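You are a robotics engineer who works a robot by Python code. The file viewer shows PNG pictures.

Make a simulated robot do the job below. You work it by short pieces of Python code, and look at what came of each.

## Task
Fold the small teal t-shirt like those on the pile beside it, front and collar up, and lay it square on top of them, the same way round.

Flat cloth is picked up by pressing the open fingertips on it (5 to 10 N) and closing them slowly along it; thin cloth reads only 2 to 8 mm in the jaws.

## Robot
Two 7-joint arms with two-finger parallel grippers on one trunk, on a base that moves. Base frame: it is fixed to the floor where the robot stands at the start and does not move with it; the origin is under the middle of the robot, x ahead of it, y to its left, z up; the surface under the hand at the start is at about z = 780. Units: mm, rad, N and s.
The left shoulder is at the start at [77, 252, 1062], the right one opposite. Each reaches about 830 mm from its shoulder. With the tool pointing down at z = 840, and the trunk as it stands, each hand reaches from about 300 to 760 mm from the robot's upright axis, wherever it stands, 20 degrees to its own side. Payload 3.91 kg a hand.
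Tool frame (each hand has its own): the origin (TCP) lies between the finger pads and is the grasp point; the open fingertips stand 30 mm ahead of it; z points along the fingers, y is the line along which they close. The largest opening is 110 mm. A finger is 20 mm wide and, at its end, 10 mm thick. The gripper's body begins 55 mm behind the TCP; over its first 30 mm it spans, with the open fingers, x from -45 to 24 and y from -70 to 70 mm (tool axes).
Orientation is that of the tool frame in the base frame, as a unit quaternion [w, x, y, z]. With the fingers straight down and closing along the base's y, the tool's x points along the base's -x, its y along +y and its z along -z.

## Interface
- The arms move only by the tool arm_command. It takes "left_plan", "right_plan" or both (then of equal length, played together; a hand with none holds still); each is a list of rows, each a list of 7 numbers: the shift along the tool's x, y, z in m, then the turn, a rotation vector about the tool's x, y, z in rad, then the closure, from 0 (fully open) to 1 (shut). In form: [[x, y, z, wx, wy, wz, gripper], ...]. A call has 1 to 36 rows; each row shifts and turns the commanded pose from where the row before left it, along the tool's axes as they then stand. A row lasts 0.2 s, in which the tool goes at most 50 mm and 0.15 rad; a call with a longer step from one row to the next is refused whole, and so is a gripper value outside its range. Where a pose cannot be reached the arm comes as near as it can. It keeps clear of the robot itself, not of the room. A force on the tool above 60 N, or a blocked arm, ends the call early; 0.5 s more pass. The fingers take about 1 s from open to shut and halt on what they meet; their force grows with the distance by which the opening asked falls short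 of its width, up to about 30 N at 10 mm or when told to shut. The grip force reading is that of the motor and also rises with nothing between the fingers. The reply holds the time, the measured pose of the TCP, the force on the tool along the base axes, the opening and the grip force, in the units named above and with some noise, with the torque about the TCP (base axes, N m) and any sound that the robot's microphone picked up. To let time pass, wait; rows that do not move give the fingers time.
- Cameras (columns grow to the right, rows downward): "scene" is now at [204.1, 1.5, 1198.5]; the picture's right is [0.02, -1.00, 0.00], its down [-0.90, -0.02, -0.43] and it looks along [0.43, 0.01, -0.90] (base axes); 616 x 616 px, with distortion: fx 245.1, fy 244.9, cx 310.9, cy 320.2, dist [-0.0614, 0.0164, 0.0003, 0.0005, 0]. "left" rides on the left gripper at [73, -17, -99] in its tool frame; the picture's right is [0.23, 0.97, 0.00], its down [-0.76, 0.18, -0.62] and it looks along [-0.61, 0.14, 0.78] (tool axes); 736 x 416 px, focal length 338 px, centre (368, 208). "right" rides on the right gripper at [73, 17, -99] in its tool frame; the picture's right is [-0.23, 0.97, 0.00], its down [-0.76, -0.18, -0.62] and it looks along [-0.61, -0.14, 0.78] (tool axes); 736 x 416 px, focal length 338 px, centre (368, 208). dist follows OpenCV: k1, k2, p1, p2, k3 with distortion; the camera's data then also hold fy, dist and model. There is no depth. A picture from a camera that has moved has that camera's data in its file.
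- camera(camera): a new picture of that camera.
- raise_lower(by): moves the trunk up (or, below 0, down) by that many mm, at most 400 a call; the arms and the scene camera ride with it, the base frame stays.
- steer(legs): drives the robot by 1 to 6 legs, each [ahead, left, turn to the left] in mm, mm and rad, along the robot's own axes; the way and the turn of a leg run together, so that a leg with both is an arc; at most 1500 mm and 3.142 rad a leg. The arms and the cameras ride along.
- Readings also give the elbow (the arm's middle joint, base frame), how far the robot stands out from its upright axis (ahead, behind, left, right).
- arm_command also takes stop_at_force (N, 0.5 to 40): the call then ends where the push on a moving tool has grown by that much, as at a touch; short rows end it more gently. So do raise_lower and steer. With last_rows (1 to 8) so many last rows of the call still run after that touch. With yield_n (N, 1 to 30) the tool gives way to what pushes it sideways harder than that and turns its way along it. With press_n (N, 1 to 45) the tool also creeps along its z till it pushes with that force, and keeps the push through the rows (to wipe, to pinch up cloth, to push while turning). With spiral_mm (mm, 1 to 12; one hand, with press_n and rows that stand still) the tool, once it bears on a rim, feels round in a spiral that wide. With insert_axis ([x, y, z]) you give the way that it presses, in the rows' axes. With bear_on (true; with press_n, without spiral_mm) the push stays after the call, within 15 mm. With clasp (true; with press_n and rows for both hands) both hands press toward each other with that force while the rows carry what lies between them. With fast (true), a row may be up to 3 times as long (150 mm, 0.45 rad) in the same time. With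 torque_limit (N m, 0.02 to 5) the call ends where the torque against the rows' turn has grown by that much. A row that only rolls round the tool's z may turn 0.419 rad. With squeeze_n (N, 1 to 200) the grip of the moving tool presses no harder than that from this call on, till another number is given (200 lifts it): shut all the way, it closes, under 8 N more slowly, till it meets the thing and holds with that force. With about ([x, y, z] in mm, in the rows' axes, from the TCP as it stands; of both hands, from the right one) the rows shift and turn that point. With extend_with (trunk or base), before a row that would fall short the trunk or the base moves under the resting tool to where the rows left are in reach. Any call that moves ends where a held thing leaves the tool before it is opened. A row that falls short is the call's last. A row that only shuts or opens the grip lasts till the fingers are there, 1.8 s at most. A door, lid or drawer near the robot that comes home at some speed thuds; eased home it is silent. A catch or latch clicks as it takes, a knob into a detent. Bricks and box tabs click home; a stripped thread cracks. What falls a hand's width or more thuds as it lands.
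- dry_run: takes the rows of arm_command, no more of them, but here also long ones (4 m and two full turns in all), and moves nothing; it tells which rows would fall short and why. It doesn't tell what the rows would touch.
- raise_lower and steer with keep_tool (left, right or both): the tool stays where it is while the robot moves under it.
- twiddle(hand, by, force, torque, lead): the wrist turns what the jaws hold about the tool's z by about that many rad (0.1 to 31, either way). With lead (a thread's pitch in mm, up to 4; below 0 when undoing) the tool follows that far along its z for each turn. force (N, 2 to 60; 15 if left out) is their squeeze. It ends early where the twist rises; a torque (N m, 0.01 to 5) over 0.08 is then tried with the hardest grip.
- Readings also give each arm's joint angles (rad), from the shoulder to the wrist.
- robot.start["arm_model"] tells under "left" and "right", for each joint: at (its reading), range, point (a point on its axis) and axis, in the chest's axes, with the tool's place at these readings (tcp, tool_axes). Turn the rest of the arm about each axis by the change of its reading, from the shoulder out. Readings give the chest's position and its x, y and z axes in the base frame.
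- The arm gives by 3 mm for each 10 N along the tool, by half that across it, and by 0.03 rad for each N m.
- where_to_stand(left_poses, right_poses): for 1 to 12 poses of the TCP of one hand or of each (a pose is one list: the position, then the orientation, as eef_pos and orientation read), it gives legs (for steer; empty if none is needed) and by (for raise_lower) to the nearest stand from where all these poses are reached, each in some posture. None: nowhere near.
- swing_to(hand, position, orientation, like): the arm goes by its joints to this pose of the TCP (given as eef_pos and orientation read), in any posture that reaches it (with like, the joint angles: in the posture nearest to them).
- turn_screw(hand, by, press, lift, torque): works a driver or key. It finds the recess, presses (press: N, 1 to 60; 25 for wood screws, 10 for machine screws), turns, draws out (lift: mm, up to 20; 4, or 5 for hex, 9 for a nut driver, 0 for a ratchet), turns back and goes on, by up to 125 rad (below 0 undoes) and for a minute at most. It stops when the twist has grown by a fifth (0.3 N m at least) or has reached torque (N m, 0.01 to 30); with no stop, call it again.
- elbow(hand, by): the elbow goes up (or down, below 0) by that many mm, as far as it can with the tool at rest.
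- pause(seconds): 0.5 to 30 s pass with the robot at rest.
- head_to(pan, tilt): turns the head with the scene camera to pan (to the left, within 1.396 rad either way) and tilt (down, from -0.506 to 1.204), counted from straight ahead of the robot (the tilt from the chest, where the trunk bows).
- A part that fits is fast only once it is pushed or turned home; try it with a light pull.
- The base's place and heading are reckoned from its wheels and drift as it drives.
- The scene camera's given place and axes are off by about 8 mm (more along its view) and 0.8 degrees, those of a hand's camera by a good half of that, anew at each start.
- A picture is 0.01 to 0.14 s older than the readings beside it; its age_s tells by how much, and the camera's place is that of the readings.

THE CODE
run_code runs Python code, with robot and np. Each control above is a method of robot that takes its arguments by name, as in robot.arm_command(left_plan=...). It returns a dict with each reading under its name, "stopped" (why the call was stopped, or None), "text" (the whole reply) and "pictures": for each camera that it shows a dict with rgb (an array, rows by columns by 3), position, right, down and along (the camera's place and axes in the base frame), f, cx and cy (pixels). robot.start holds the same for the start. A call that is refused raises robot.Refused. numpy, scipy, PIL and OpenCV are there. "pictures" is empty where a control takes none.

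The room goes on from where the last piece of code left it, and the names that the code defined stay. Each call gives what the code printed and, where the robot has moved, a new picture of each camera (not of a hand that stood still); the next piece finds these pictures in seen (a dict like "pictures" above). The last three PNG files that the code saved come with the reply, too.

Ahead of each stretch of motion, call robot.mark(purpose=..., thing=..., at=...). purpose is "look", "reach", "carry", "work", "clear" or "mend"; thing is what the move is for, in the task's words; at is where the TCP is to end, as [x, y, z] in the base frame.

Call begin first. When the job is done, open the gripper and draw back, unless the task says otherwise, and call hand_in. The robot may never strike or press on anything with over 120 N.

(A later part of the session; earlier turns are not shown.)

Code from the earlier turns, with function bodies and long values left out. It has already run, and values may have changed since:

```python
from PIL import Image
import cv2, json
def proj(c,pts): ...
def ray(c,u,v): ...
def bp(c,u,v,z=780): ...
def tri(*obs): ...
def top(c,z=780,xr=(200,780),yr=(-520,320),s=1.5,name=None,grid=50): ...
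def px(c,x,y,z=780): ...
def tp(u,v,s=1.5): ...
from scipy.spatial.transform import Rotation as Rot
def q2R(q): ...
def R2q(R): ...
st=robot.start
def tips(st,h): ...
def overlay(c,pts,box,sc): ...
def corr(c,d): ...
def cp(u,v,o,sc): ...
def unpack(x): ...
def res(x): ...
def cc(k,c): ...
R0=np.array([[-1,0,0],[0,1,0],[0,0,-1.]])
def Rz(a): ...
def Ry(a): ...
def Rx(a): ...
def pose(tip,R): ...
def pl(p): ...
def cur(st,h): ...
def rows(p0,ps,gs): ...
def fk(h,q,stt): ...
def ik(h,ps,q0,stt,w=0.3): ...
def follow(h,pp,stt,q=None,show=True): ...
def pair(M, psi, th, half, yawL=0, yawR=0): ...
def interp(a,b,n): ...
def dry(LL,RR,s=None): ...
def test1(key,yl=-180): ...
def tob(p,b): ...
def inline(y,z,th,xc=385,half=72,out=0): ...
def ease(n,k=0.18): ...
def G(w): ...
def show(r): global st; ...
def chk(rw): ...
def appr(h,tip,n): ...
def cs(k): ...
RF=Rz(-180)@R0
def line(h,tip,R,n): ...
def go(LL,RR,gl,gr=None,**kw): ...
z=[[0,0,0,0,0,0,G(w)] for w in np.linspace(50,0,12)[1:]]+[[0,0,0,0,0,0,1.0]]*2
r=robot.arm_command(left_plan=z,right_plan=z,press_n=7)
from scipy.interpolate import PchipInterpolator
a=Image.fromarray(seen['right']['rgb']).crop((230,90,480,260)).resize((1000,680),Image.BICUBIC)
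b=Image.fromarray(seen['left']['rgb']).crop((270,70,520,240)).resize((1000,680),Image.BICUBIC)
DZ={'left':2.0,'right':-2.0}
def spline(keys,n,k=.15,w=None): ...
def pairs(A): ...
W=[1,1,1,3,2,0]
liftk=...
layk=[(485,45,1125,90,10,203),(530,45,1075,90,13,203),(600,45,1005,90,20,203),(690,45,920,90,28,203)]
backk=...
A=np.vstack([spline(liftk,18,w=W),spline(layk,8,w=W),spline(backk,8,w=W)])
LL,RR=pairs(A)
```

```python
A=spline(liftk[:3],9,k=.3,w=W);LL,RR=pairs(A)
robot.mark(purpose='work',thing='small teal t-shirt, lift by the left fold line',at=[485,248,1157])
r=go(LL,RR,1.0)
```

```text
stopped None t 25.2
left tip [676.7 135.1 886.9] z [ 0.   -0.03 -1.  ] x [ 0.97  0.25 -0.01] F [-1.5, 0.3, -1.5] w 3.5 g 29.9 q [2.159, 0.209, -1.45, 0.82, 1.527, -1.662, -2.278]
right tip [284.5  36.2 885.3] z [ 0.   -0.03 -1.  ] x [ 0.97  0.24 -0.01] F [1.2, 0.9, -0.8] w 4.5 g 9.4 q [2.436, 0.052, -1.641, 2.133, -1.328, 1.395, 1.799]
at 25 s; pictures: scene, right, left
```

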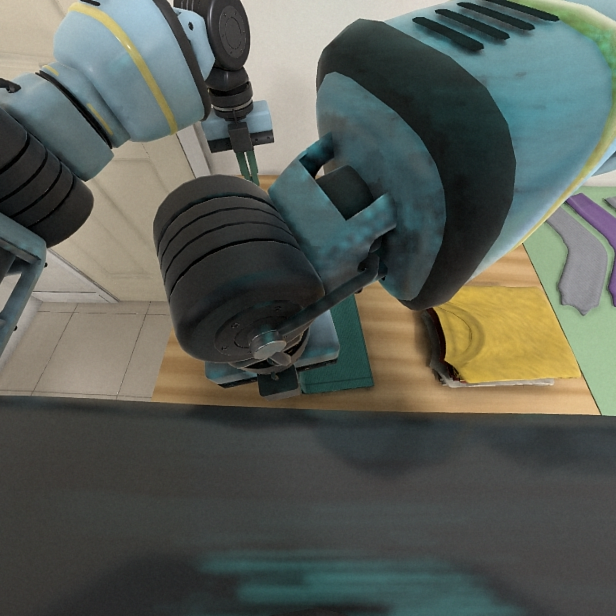

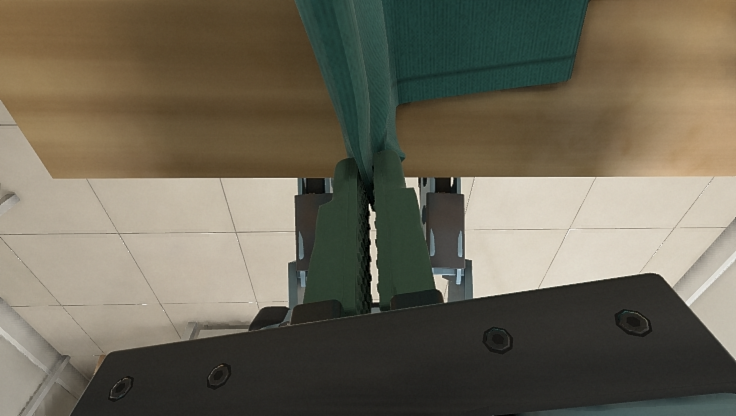

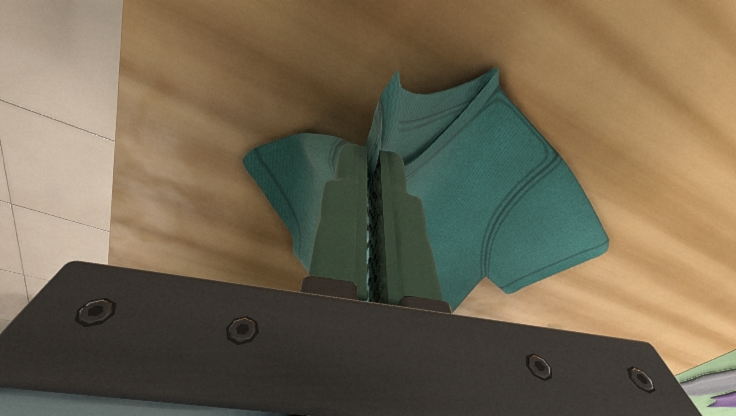

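```python
A=spline(liftk[2:],20,k=.25,w=W);LL,RR=pairs(A)
print(chk(rows(cur(st,'left'),LL,1)),chk(rows(cur(st,'right'),RR,1)));d=dry(LL,RR);print(d)
if d.startswith('every'):
    r=go(LL,RR,1.0)
```

```text
(np.float64(25.7), np.float64(0.1)) (np.float64(27.7), np.float64(0.1))
every row is in reach
stopped None t 29.7
left tip [ 484.8  248.8 1126.9] z [ 0.18 -0.   -0.98] x [ 0.01  1.   -0.  ] F [-0.3, -1.1, -1.1] w 3.5 g 29.9 q [2.632, 0.801, -1.358, 1.721, 1.878, -1.96, -0.574]
right tip [ 484.4 -156.6 1123.1] z [ 0.17  0.   -0.99] x [0. 1. 0.] F [0.2, 2.1, -0.7] w 4.5 g 8.7 q [2.627, 0.583, -1.363, 1.681, -1.246, 1.913, -0.389]
at 30 s; pictures: scene, right, left
```

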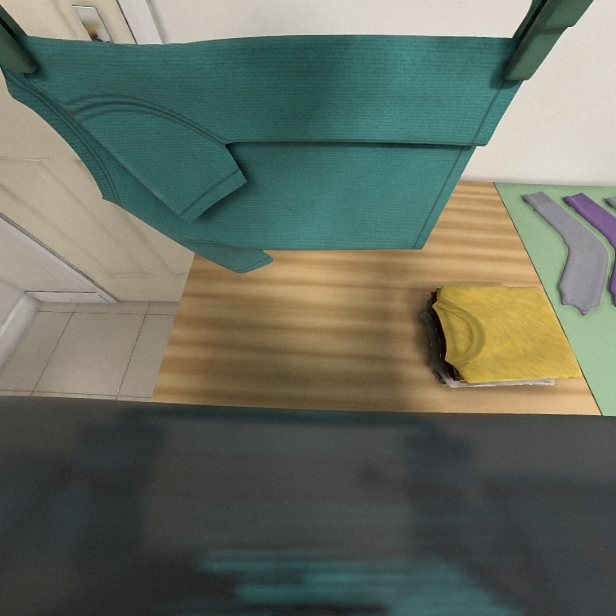

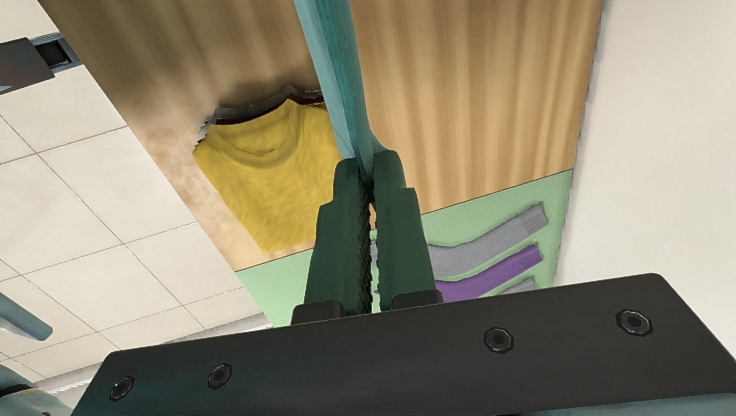

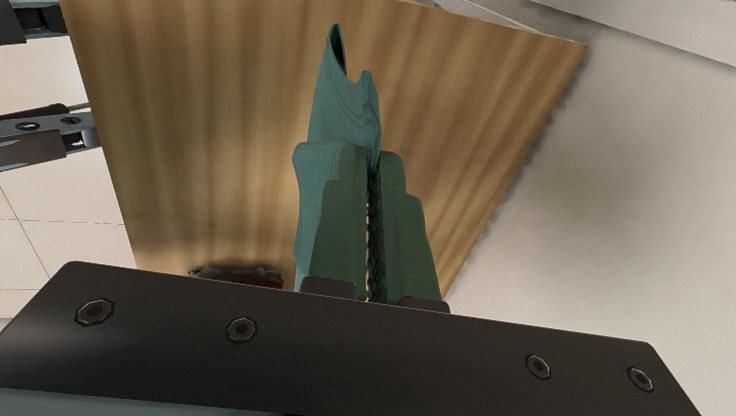

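```python
def vert(c,x,yr=(-220,330),zr=(760,1170),s=2,name=None):
    zs=np.arange(zr[1],zr[0],-1/s);ys=np.arange(yr[1],yr[0],-1/s)
    Z,Y=np.meshgrid(zs,ys,indexing='ij')
    uv=proj(c,np.stack([np.full_like(Z,x),Y,Z],-1)).astype(np.float32)
    o=cv2.remap(c['rgb'],uv[...,0],uv[...,1],cv2.INTER_CUBIC)
    for z in range(800,zr[1],50):
        r=int((zr[1]-z)*s);cv2.line(o,(0,r),(o.shape[1],r),(200,200,200),1);cv2.putText(o,str(z),(2,r-2),0,.45,(255,0,0),1)
    for y in range(-200,yr[1],50):
        r=int((yr[1]-y)*s);cv2.line(o,(r,0),(r,o.shape[0]),(200,200,200),1);cv2.putText(o,str(y),(r+2,12),0,.45,(255,0,0),1)
    if name:Image.fromarray(o).save(name)
    return o
vert(cs('scene'),485,name='a.png')
H1={k:cs(k) for k in seen}
top(cs('right'),z=830,xr=(230,560),yr=(-520,-130),s=3,name='b.png')
top(cs('scene'),z=830,xr=(230,560),yr=(-520,-130),s=3,name='c.png')
```

```text
at 30 s; pictures: a.png, b.png, c.png
```

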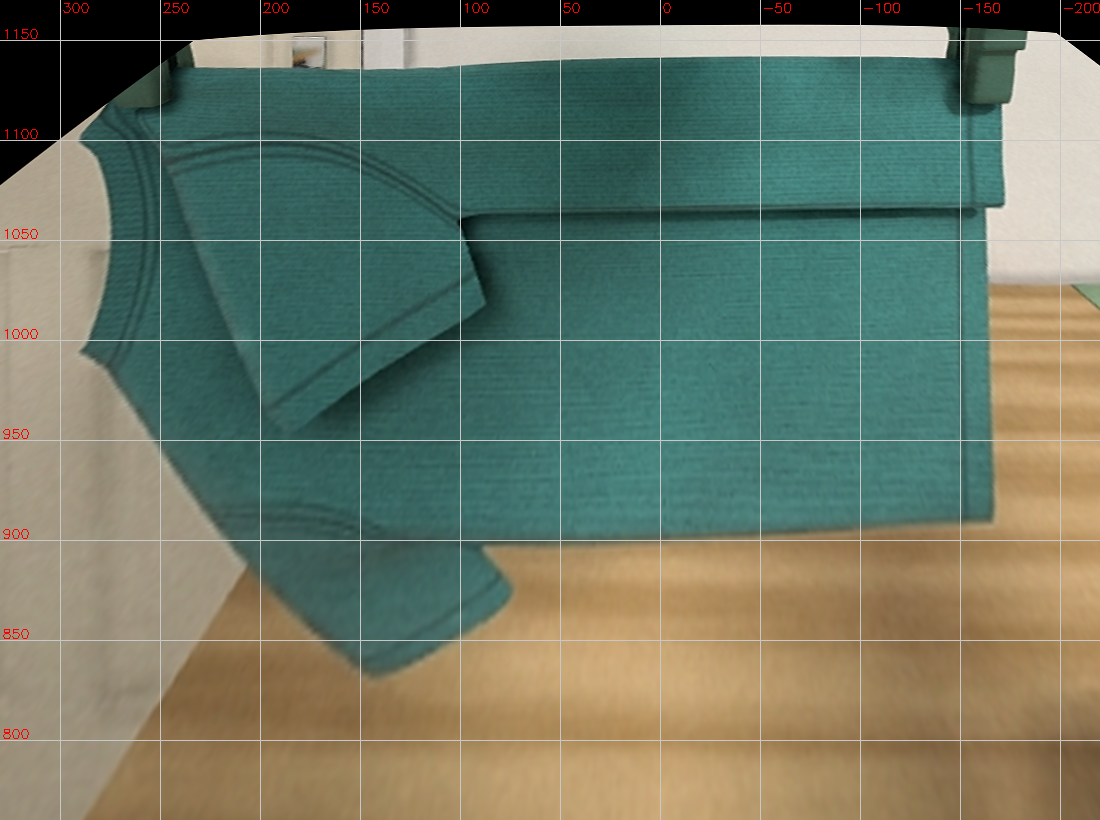

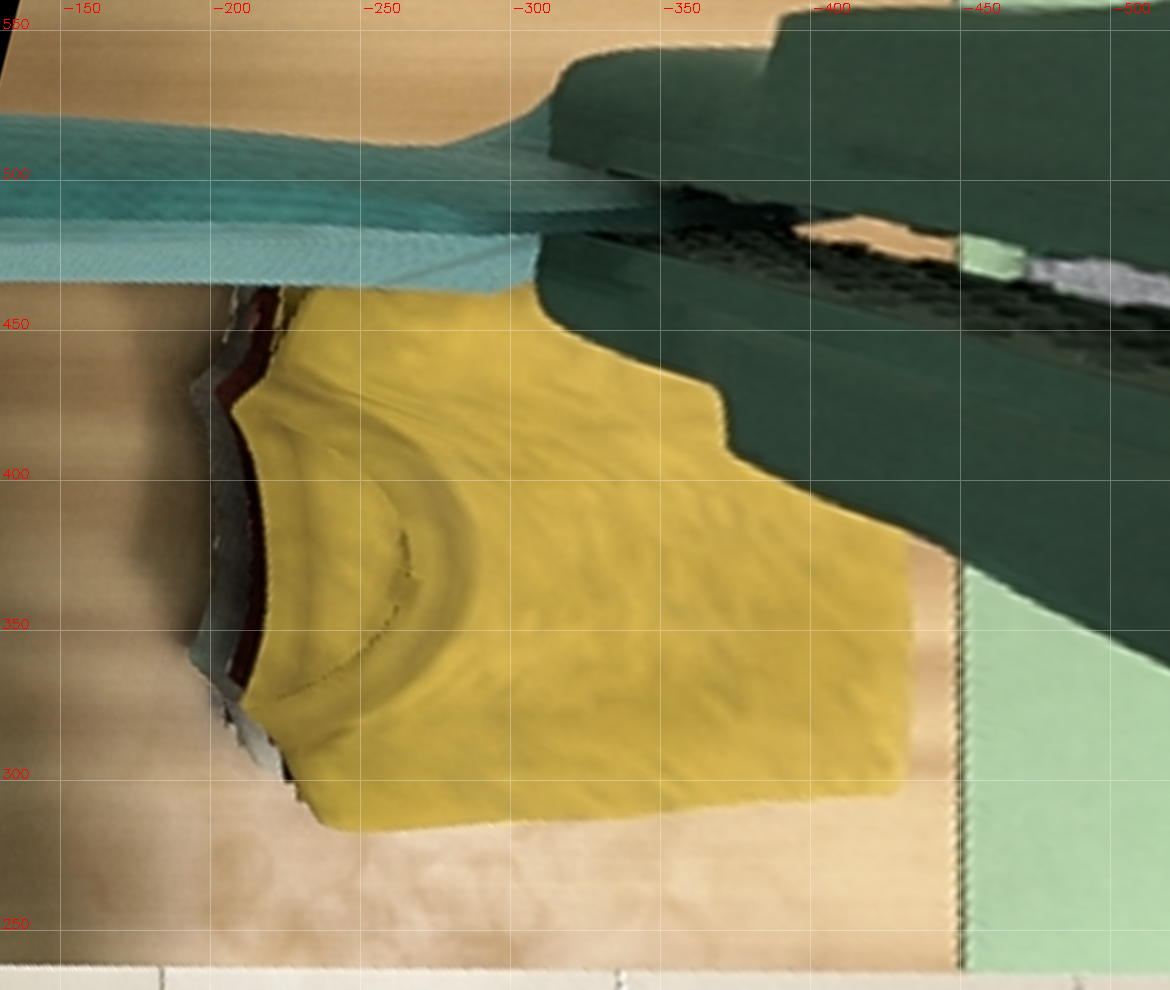

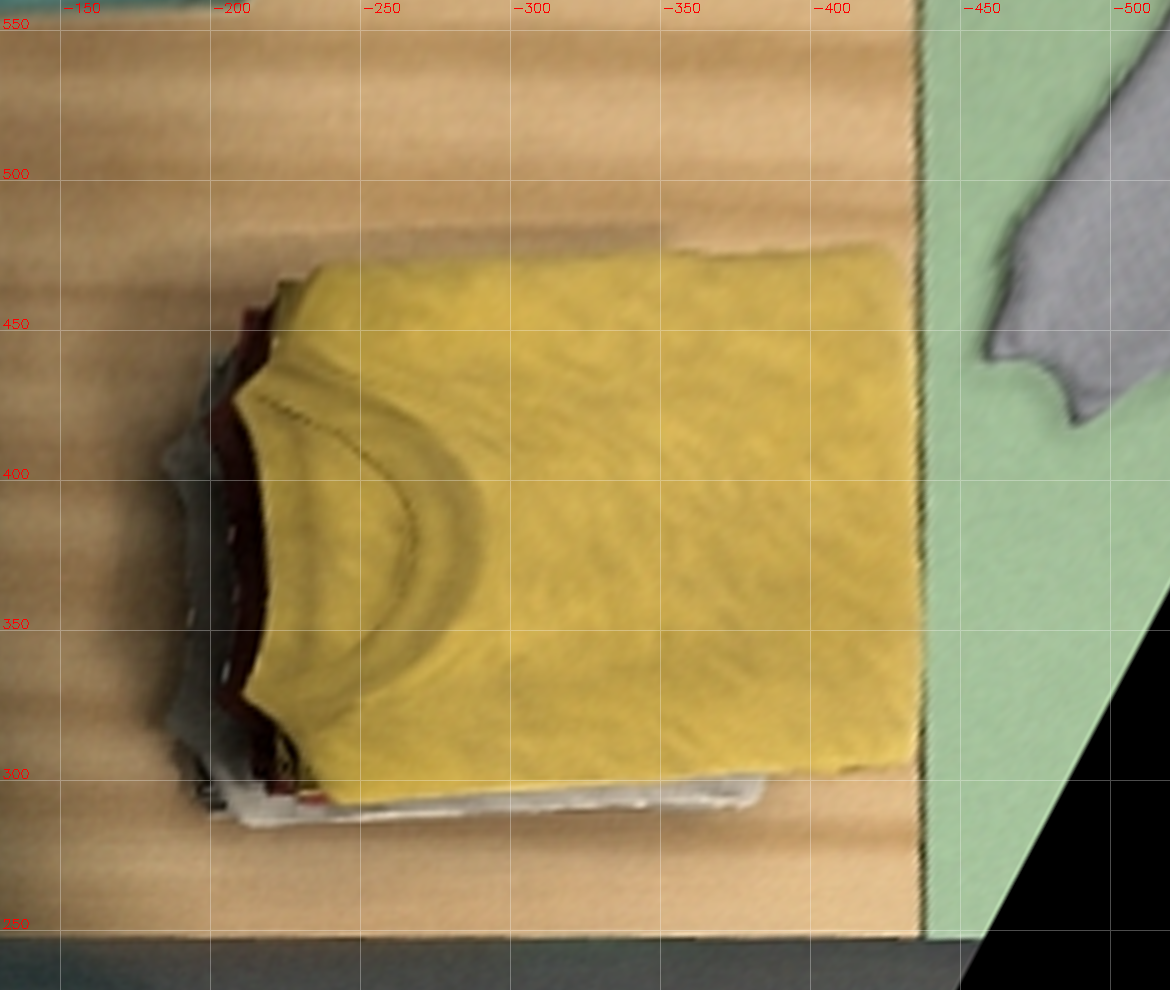

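```python
print(tri((H1['scene'],240,272),(H1['left'],335,22)))
print(tri((H1['scene'],102,199),(H1['left'],367,71)),tri((H1['scene'],102,199),(H1['left'],294,157)))
Image.fromarray(seen['left']['rgb']).crop((240,0,460,200)).resize((1100,1000),Image.BICUBIC).save('a.png')
Image.fromarray(seen['scene']['rgb']).crop((0,20,320,300)).resize((1280,1120),Image.BICUBIC).save('b.png')
for p in [(485,180,800),(485,180,960),(485,288,995),(485,288,1100),(485,90,860)]: print(p,proj(H1['left'],p))
```

```text
(array([539.856, 205.198, 723.768]), [33.5, 33.5])
(array([ 486.634,  266.921, 1010.421]), [19.3, 19.3]) (array([ 441.55 ,  217.839, 1046.584]), [20.5, 20.5])
(485, 180, 800) [310.533  73.712]
(485, 180, 960) [319.824 132.505]
(485, 288, 995) [346.152   7.26 ]
(485, 288, 1100) [379.62   55.203]
(485, 90, 860) [304.843 159.098]
at 30 s; pictures: a.png, b.png
```

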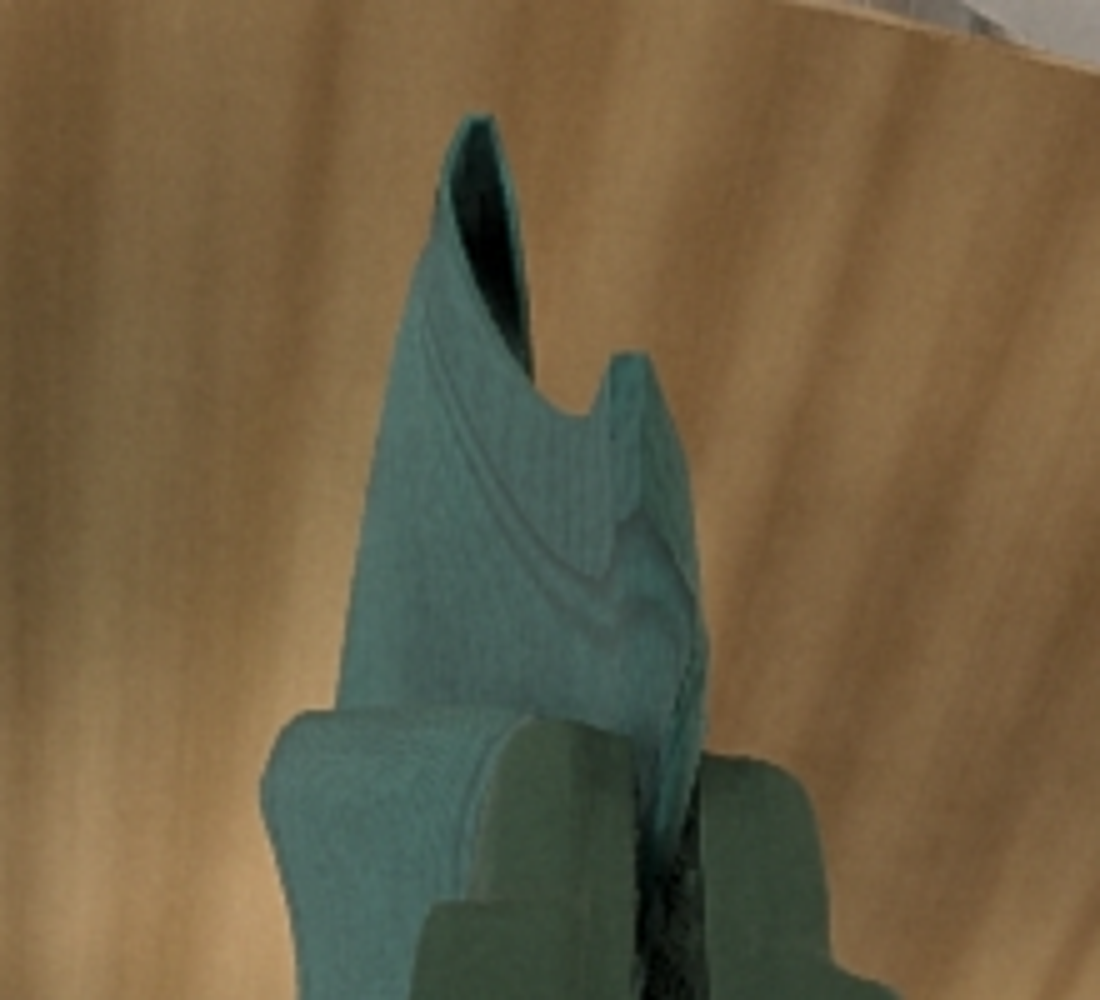

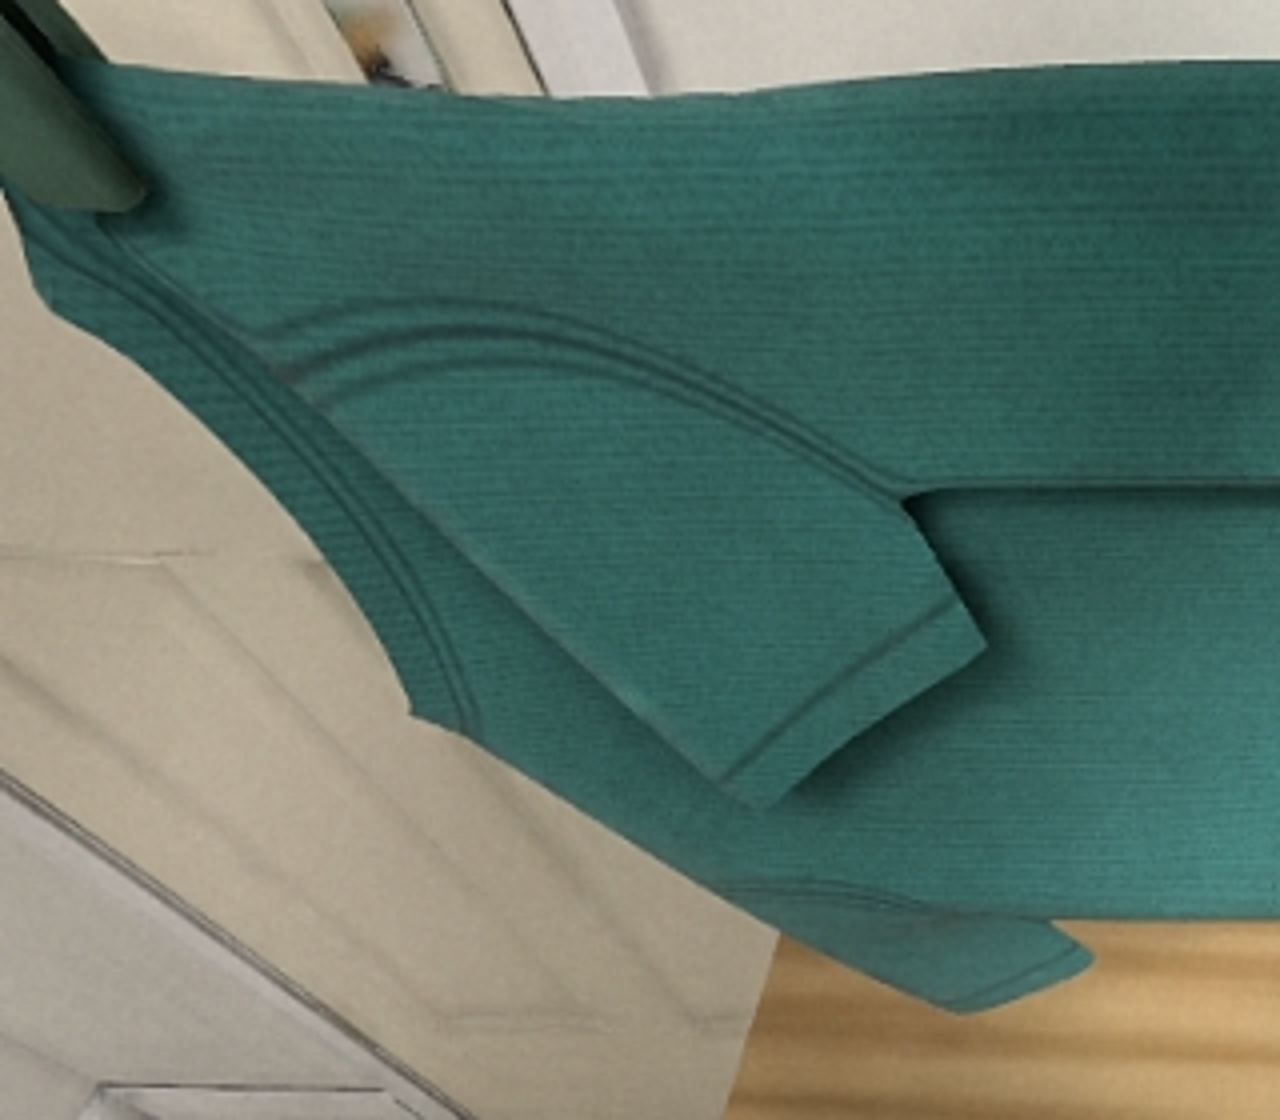

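```python
r1=robot.camera(camera='scene');c1=r1['pictures']['scene'];print(r1.get('time_s'))
r2=robot.camera(camera='left');c2=r2['pictures']['left']
a=Image.fromarray(c1['rgb']).crop((160,200,320,320)).resize((1280,960),Image.BICUBIC);a.save('a.png')
Image.fromarray(c2['rgb']).save('b.png')
for z in (783,800,820,840): print(z,bp(H1['scene'],240,272,z).round(0),bp(H1['scene'],273,260,z+54).round(0),bp(H1['scene'],423,248,z+100).round(0),bp(H1['scene'],263,250,z+90).round(0))
```

```text
None
783 [523. 161. 783.] [513.  82. 837.] [ 512. -185.  883.] [506.  94. 873.]
800 [511. 155. 800.] [499.  78. 854.] [ 496. -176.  900.] [491.  89. 890.]
820 [496. 147. 820.] [483.  74. 874.] [ 478. -164.  920.] [473.  84. 910.]
840 [481. 140. 840.] [466.  70. 894.] [ 459. -152.  940.] [455.  78. 930.]
at 31 s; pictures: a.png, b.png
```

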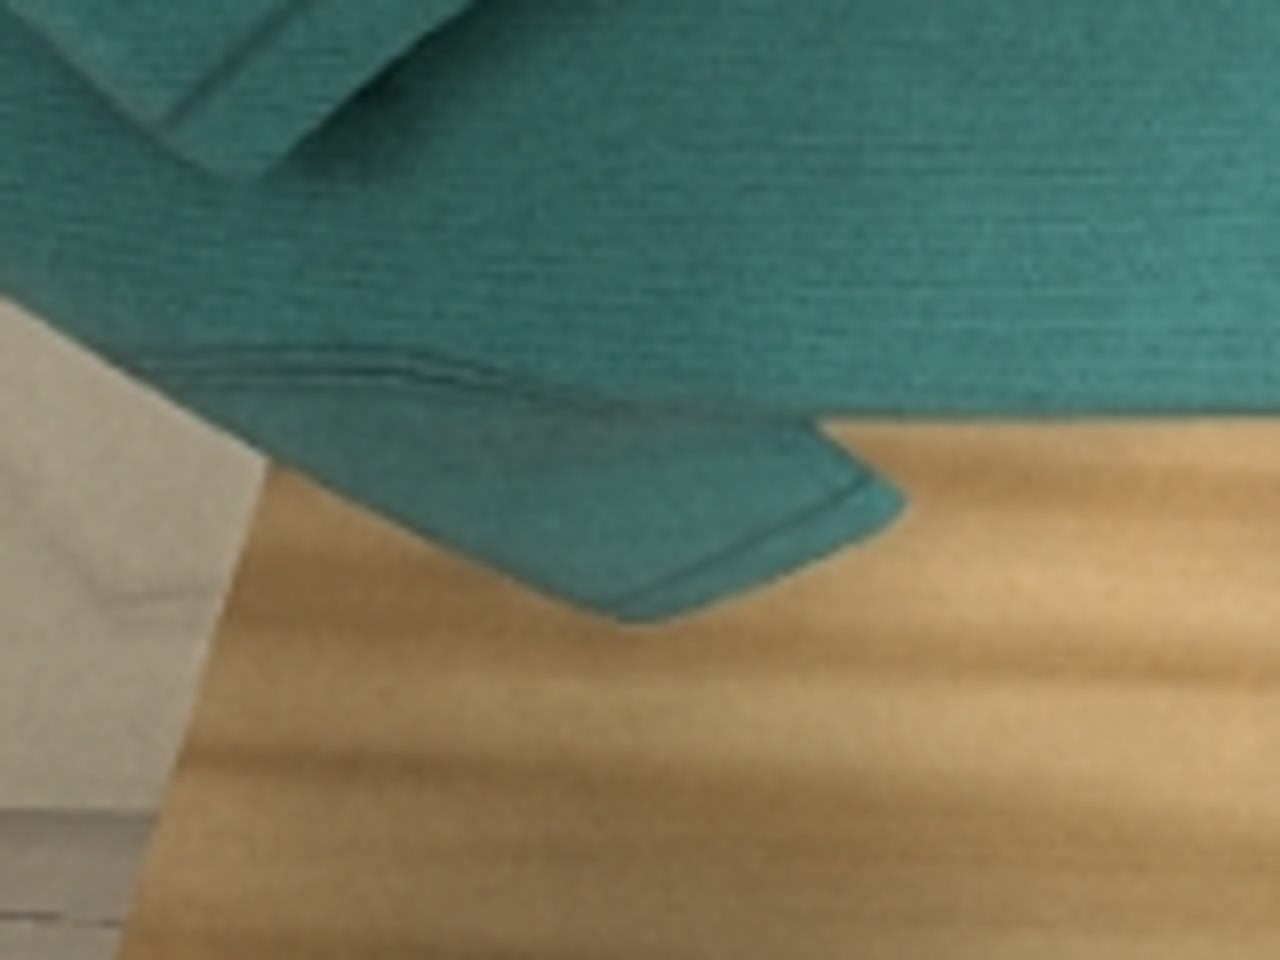

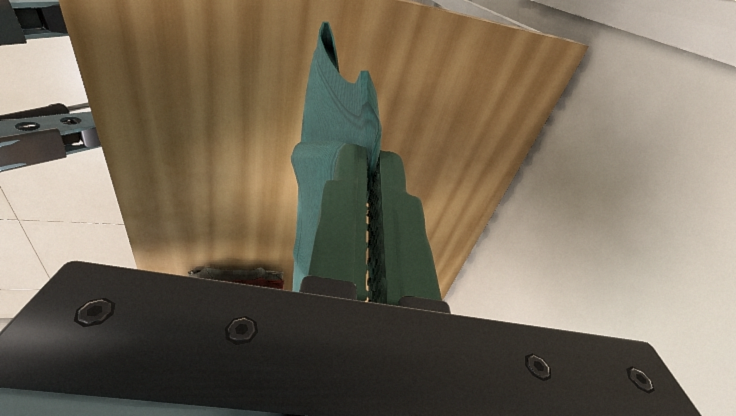

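```python
k1=[(485,46,1125,90,10,203),(512,46,1090,90,12,203),(560,46,1050,90,16,203),(620,46,992,90,21,203)]
LL,RR=pairs(spline(k1,11,k=.25,w=W))
robot.mark(purpose='work',thing='small teal t-shirt, lay its right side down to fold it under',at=[685,249,945])
r=go(LL,RR,1.0)
```

```text
stopped None t 33.4
left tip [619.8 249.2 993.1] z [ 0.35 -0.   -0.94] x [-0.01  1.   -0.  ] F [-0.6, -0.9, -1.3] w 3.5 g 29.5 q [2.386, 0.766, -1.518, 1.621, 1.492, -1.55, -0.709]
right tip [ 620.3 -157.3  990.9] z [ 0.36  0.01 -0.93] x [-0.01  1.    0.  ] F [-0.1, 1.7, -0.4] w 4.5 g 9.0 q [2.384, 0.564, -1.524, 1.585, -1.669, 1.552, -0.555]
at 34 s; pictures: scene, right, left
```

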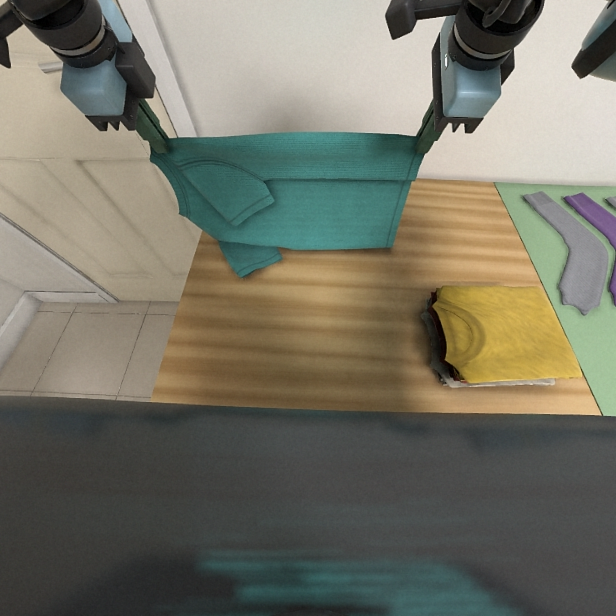

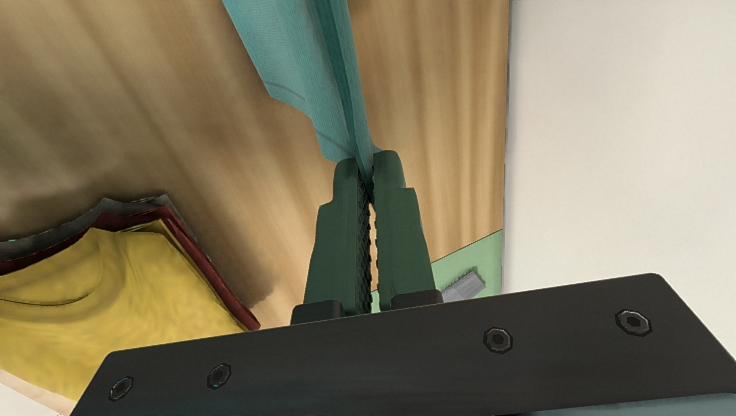

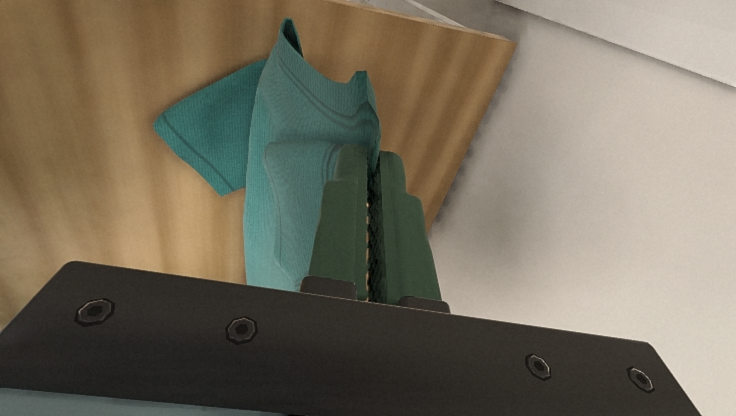

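```python
top(cs('scene'),z=783,xr=(400,800),yr=(-250,320),s=2.2,name='a.png')
top(cs('left'),z=783,xr=(400,800),yr=(-250,320),s=2.2,name='b.png')
Image.fromarray(seen['scene']['rgb']).crop((130,110,450,300)).resize((1280,760),Image.BICUBIC).save('c.png')
print(tri((cs('scene'),391,247),(cs('right'),270,95)))
```

```text
(array([ 597.932, -167.157,  790.279]), [0.9, 0.9])
at 34 s; pictures: a.png, b.png, c.png
```

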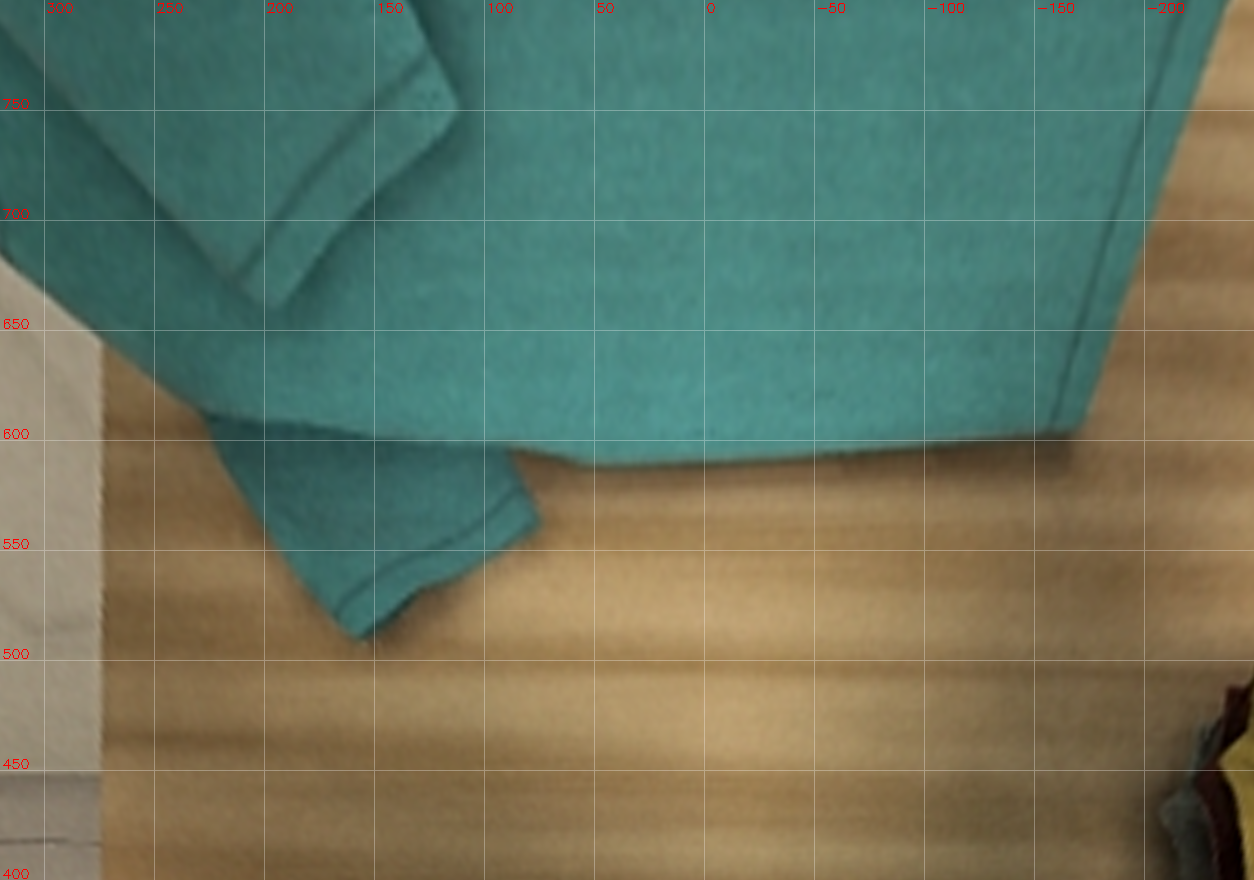

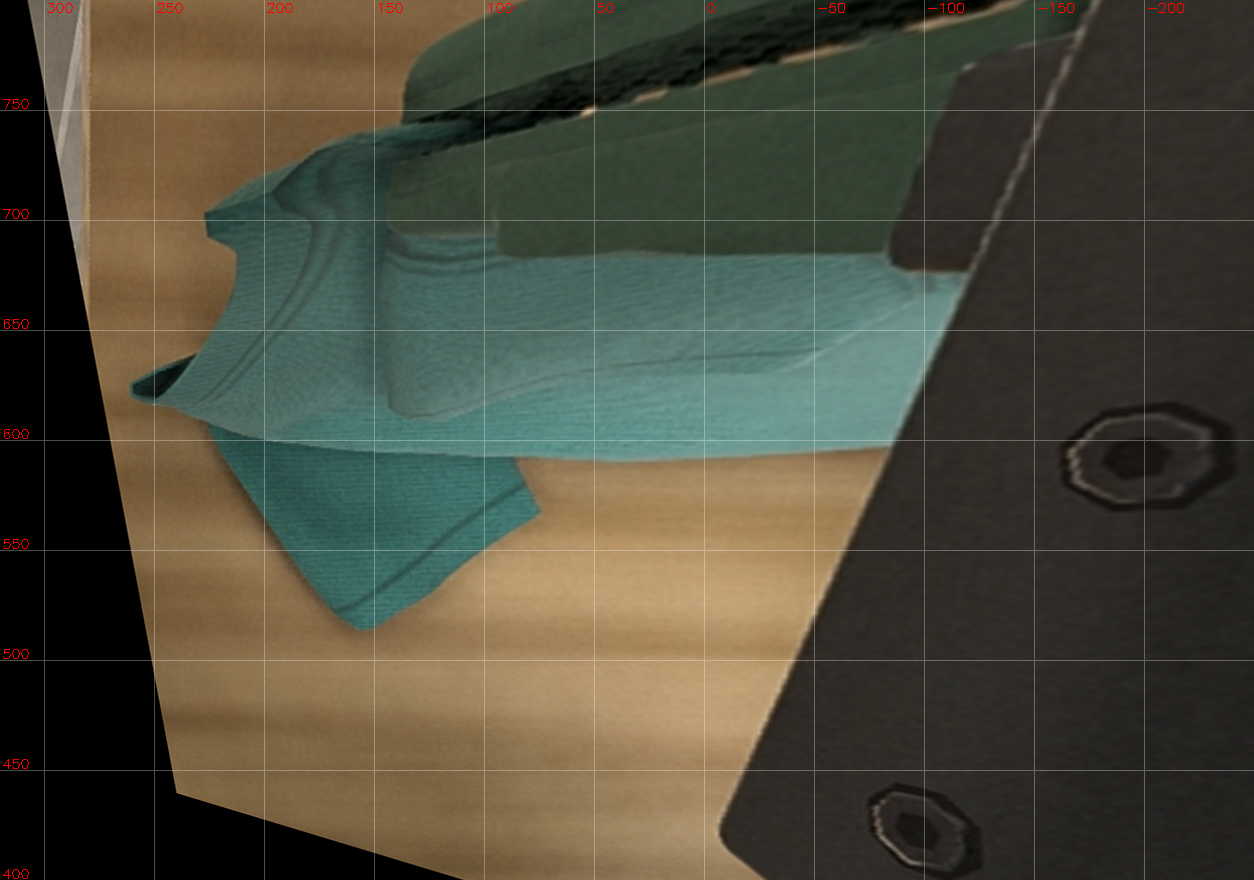

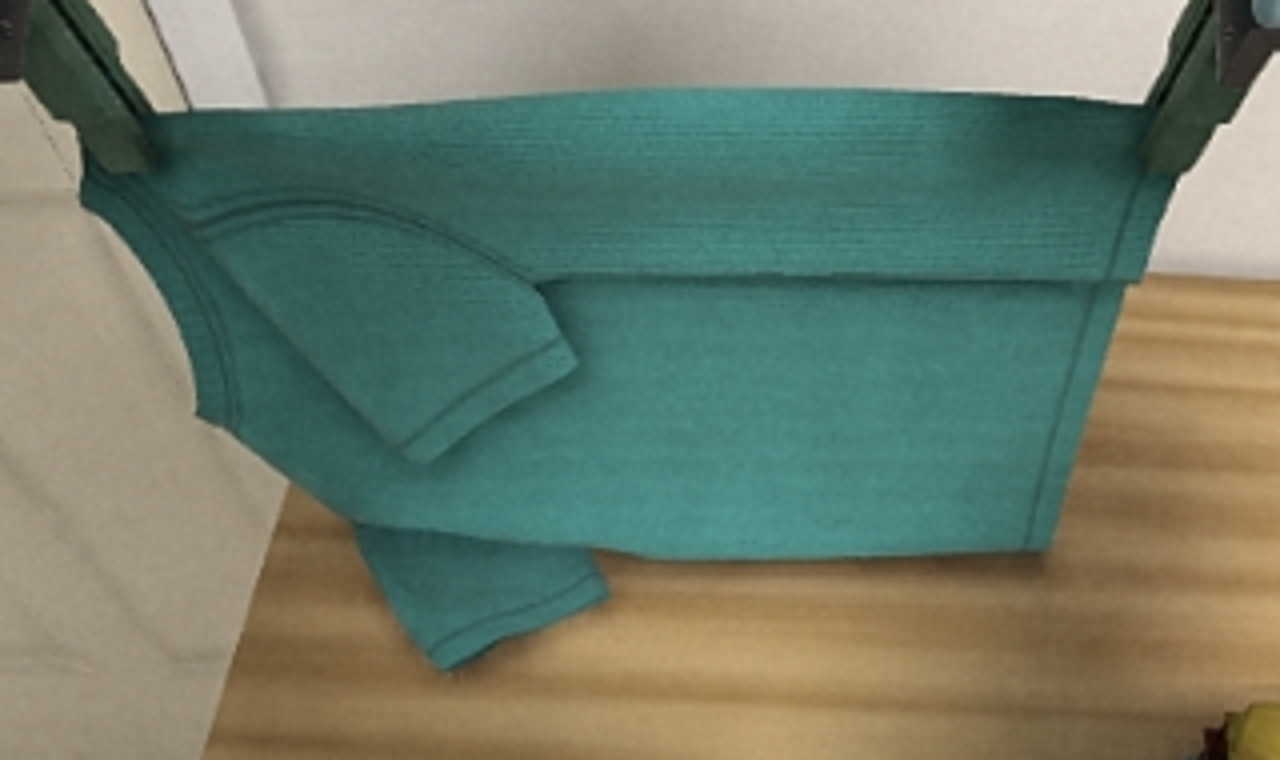

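```python
a=Image.fromarray(seen['right']['rgb']).crop((200,0,440,180)).resize((1200,900),Image.BICUBIC);a.save('a.png')
b=Image.fromarray(seen['left']['rgb']).crop((130,0,430,300)).resize((1050,1050),Image.BICUBIC);b.save('b.png')
for uv in [(270,95),(312,122),(325,158),(222,0)]:
    print(uv,[bp(cs('right'),*uv,z).round(0) for z in (785,810,930)])
```

```text
(270, 95) [array([ 598., -170.,  785.]), array([ 597., -163.,  810.]), array([ 594., -129.,  930.])]
(312, 122) [array([ 626., -208.,  785.]), array([ 623., -198.,  810.]), array([ 610., -150.,  930.])]
(325, 158) [array([ 626., -250.,  785.]), array([ 624., -237.,  810.]), array([ 610., -174.,  930.])]
(222, 0) [array([592., -91., 785.]), array([592., -90., 810.]), array([591., -85., 930.])]
at 34 s; pictures: a.png, b.png
```

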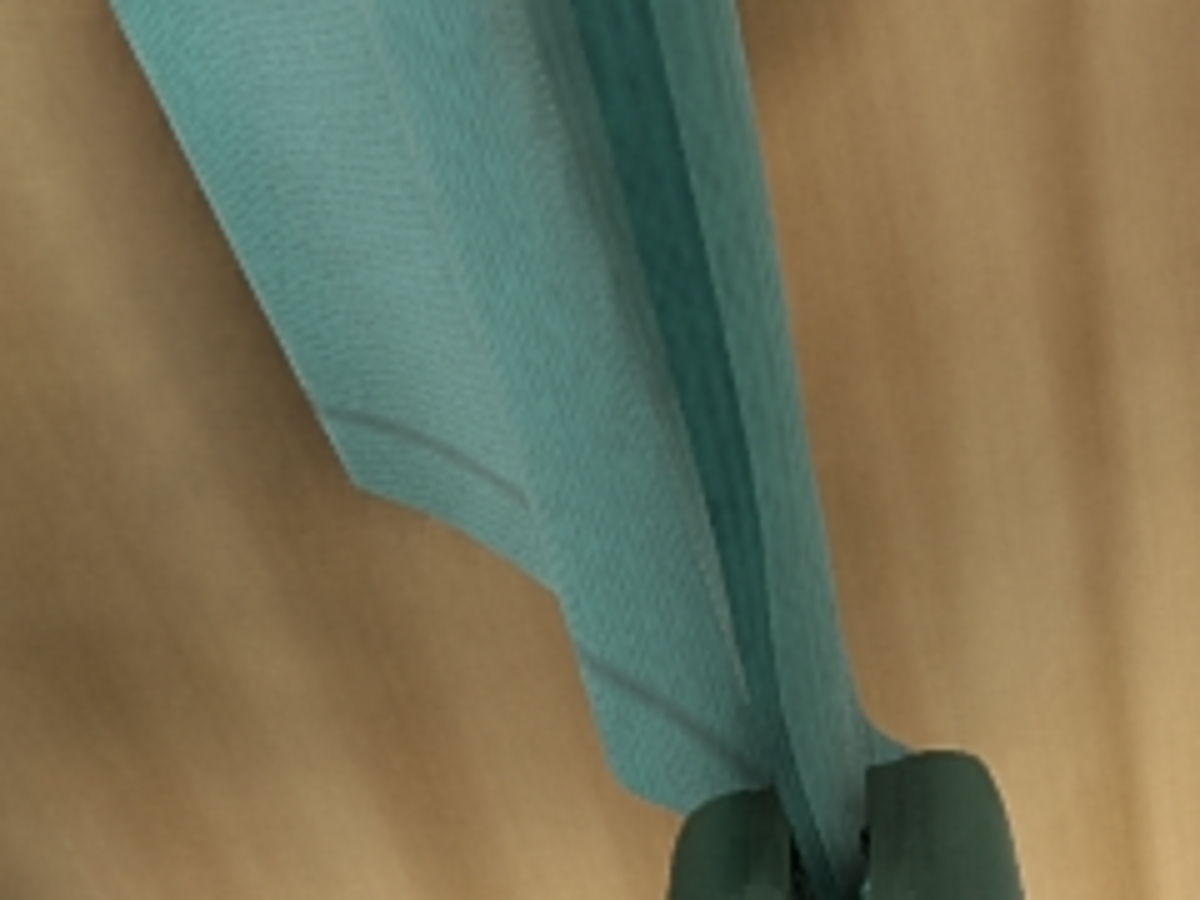

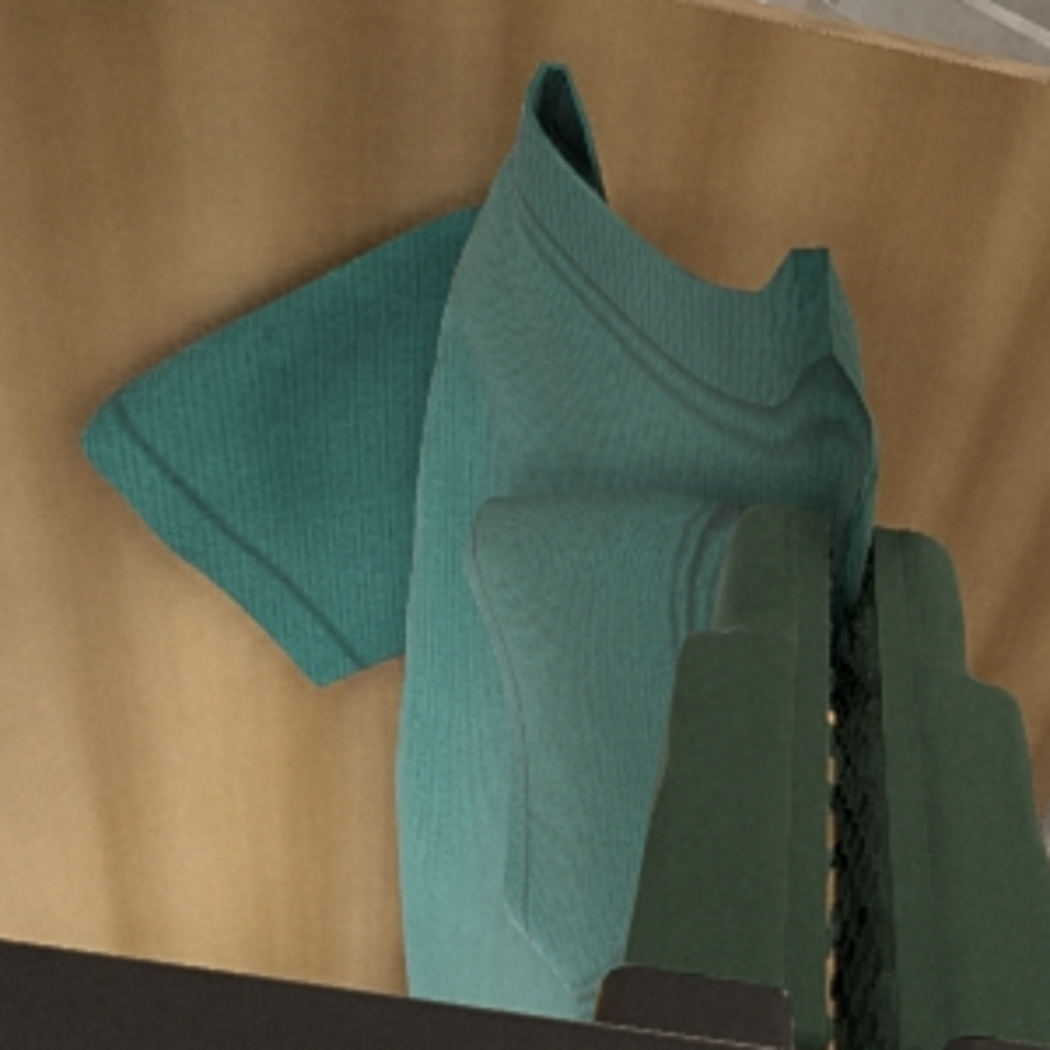

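```python
k2=[(620,46,992,90,21,203),(660,46,995,90,24,203),(690,46,992,90,26,203),(712,46,962,90,28,203),(724,46,928,90,29,203)]
LL,RR=pairs(spline(k2,9,k=.25,w=W));d=dry(LL,RR);print(d)
if d.startswith('every'): r=go(LL,RR,1.0)
```

```text
every row is in reach
stopped None t 35.9
left tip [723.8 249.5 929.8] z [ 0.48  0.   -0.87] x [0. 1. 0.] F [-0.4, -0.8, -0.8] w 3.5 g 29.7 q [2.241, 0.623, -1.564, 1.314, 1.306, -1.274, -0.845]
right tip [ 723.9 -157.3  925.2] z [ 0.48 -0.   -0.88] x [ 0.  1. -0.] F [-0.3, 2.0, 0.0] w 4.5 g 8.8 q [2.243, 0.429, -1.581, 1.262, -1.869, 1.304, -0.695]
at 36 s; pictures: scene, right, left
```

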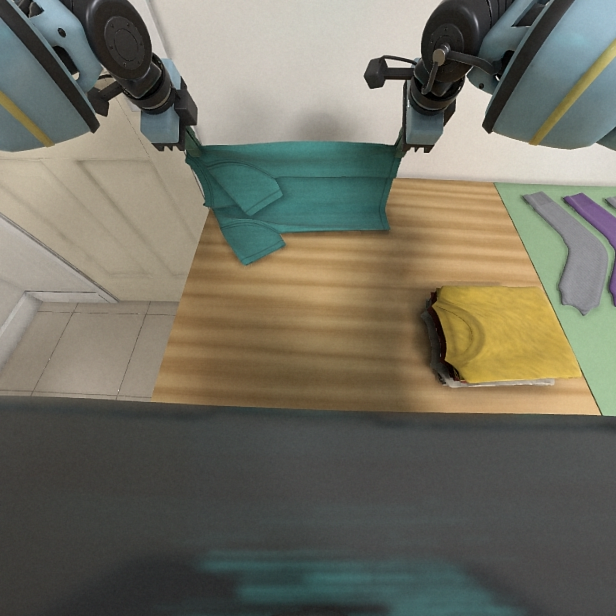

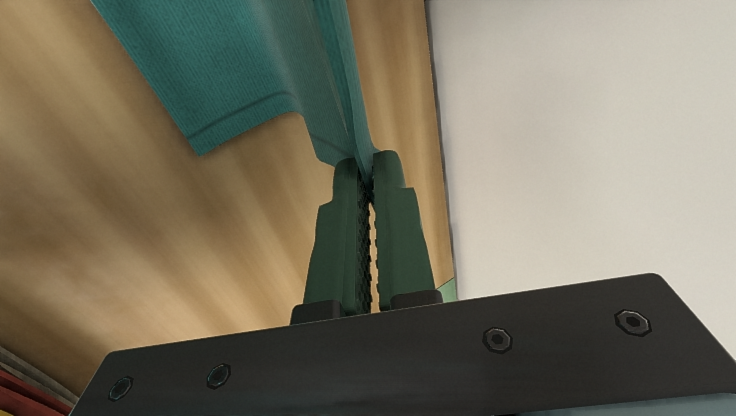

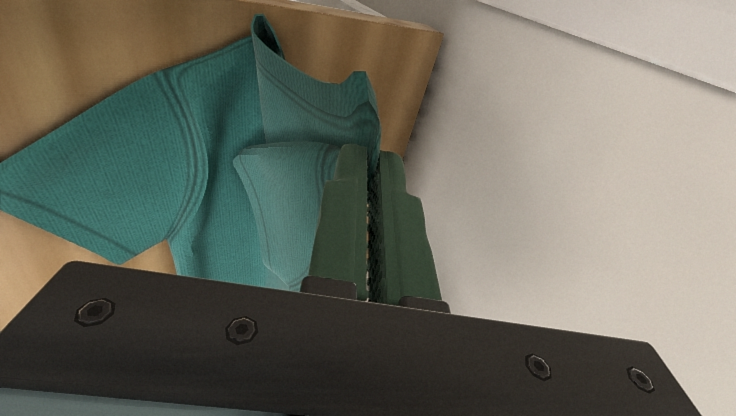

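```python
top(cs('scene'),z=784,xr=(480,820),yr=(-250,320),s=2.2,name='a.png')
a=top(cs('left'),z=784,xr=(500,800),yr=(20,320),s=2.2);b=top(cs('right'),z=784,xr=(500,800),yr=(-260,20),s=2.2)
Image.fromarray(np.hstack([a,b])).save('b.png')
Image.fromarray(seen['scene']['rgb']).crop((160,120,440,290)).resize((1260,765),Image.BICUBIC).save('c.png')
print(tri((cs('scene'),389,231),(cs('right'),198,154)),tri((cs('scene'),204,205),(cs('left'),259,16)))
```

```text
(array([ 654.183, -170.658,  783.847]), [0.3, 0.3]) (array([710.625, 276.812, 801.781]), [1.3, 1.3])
at 36 s; pictures: a.png, b.png, c.png
```

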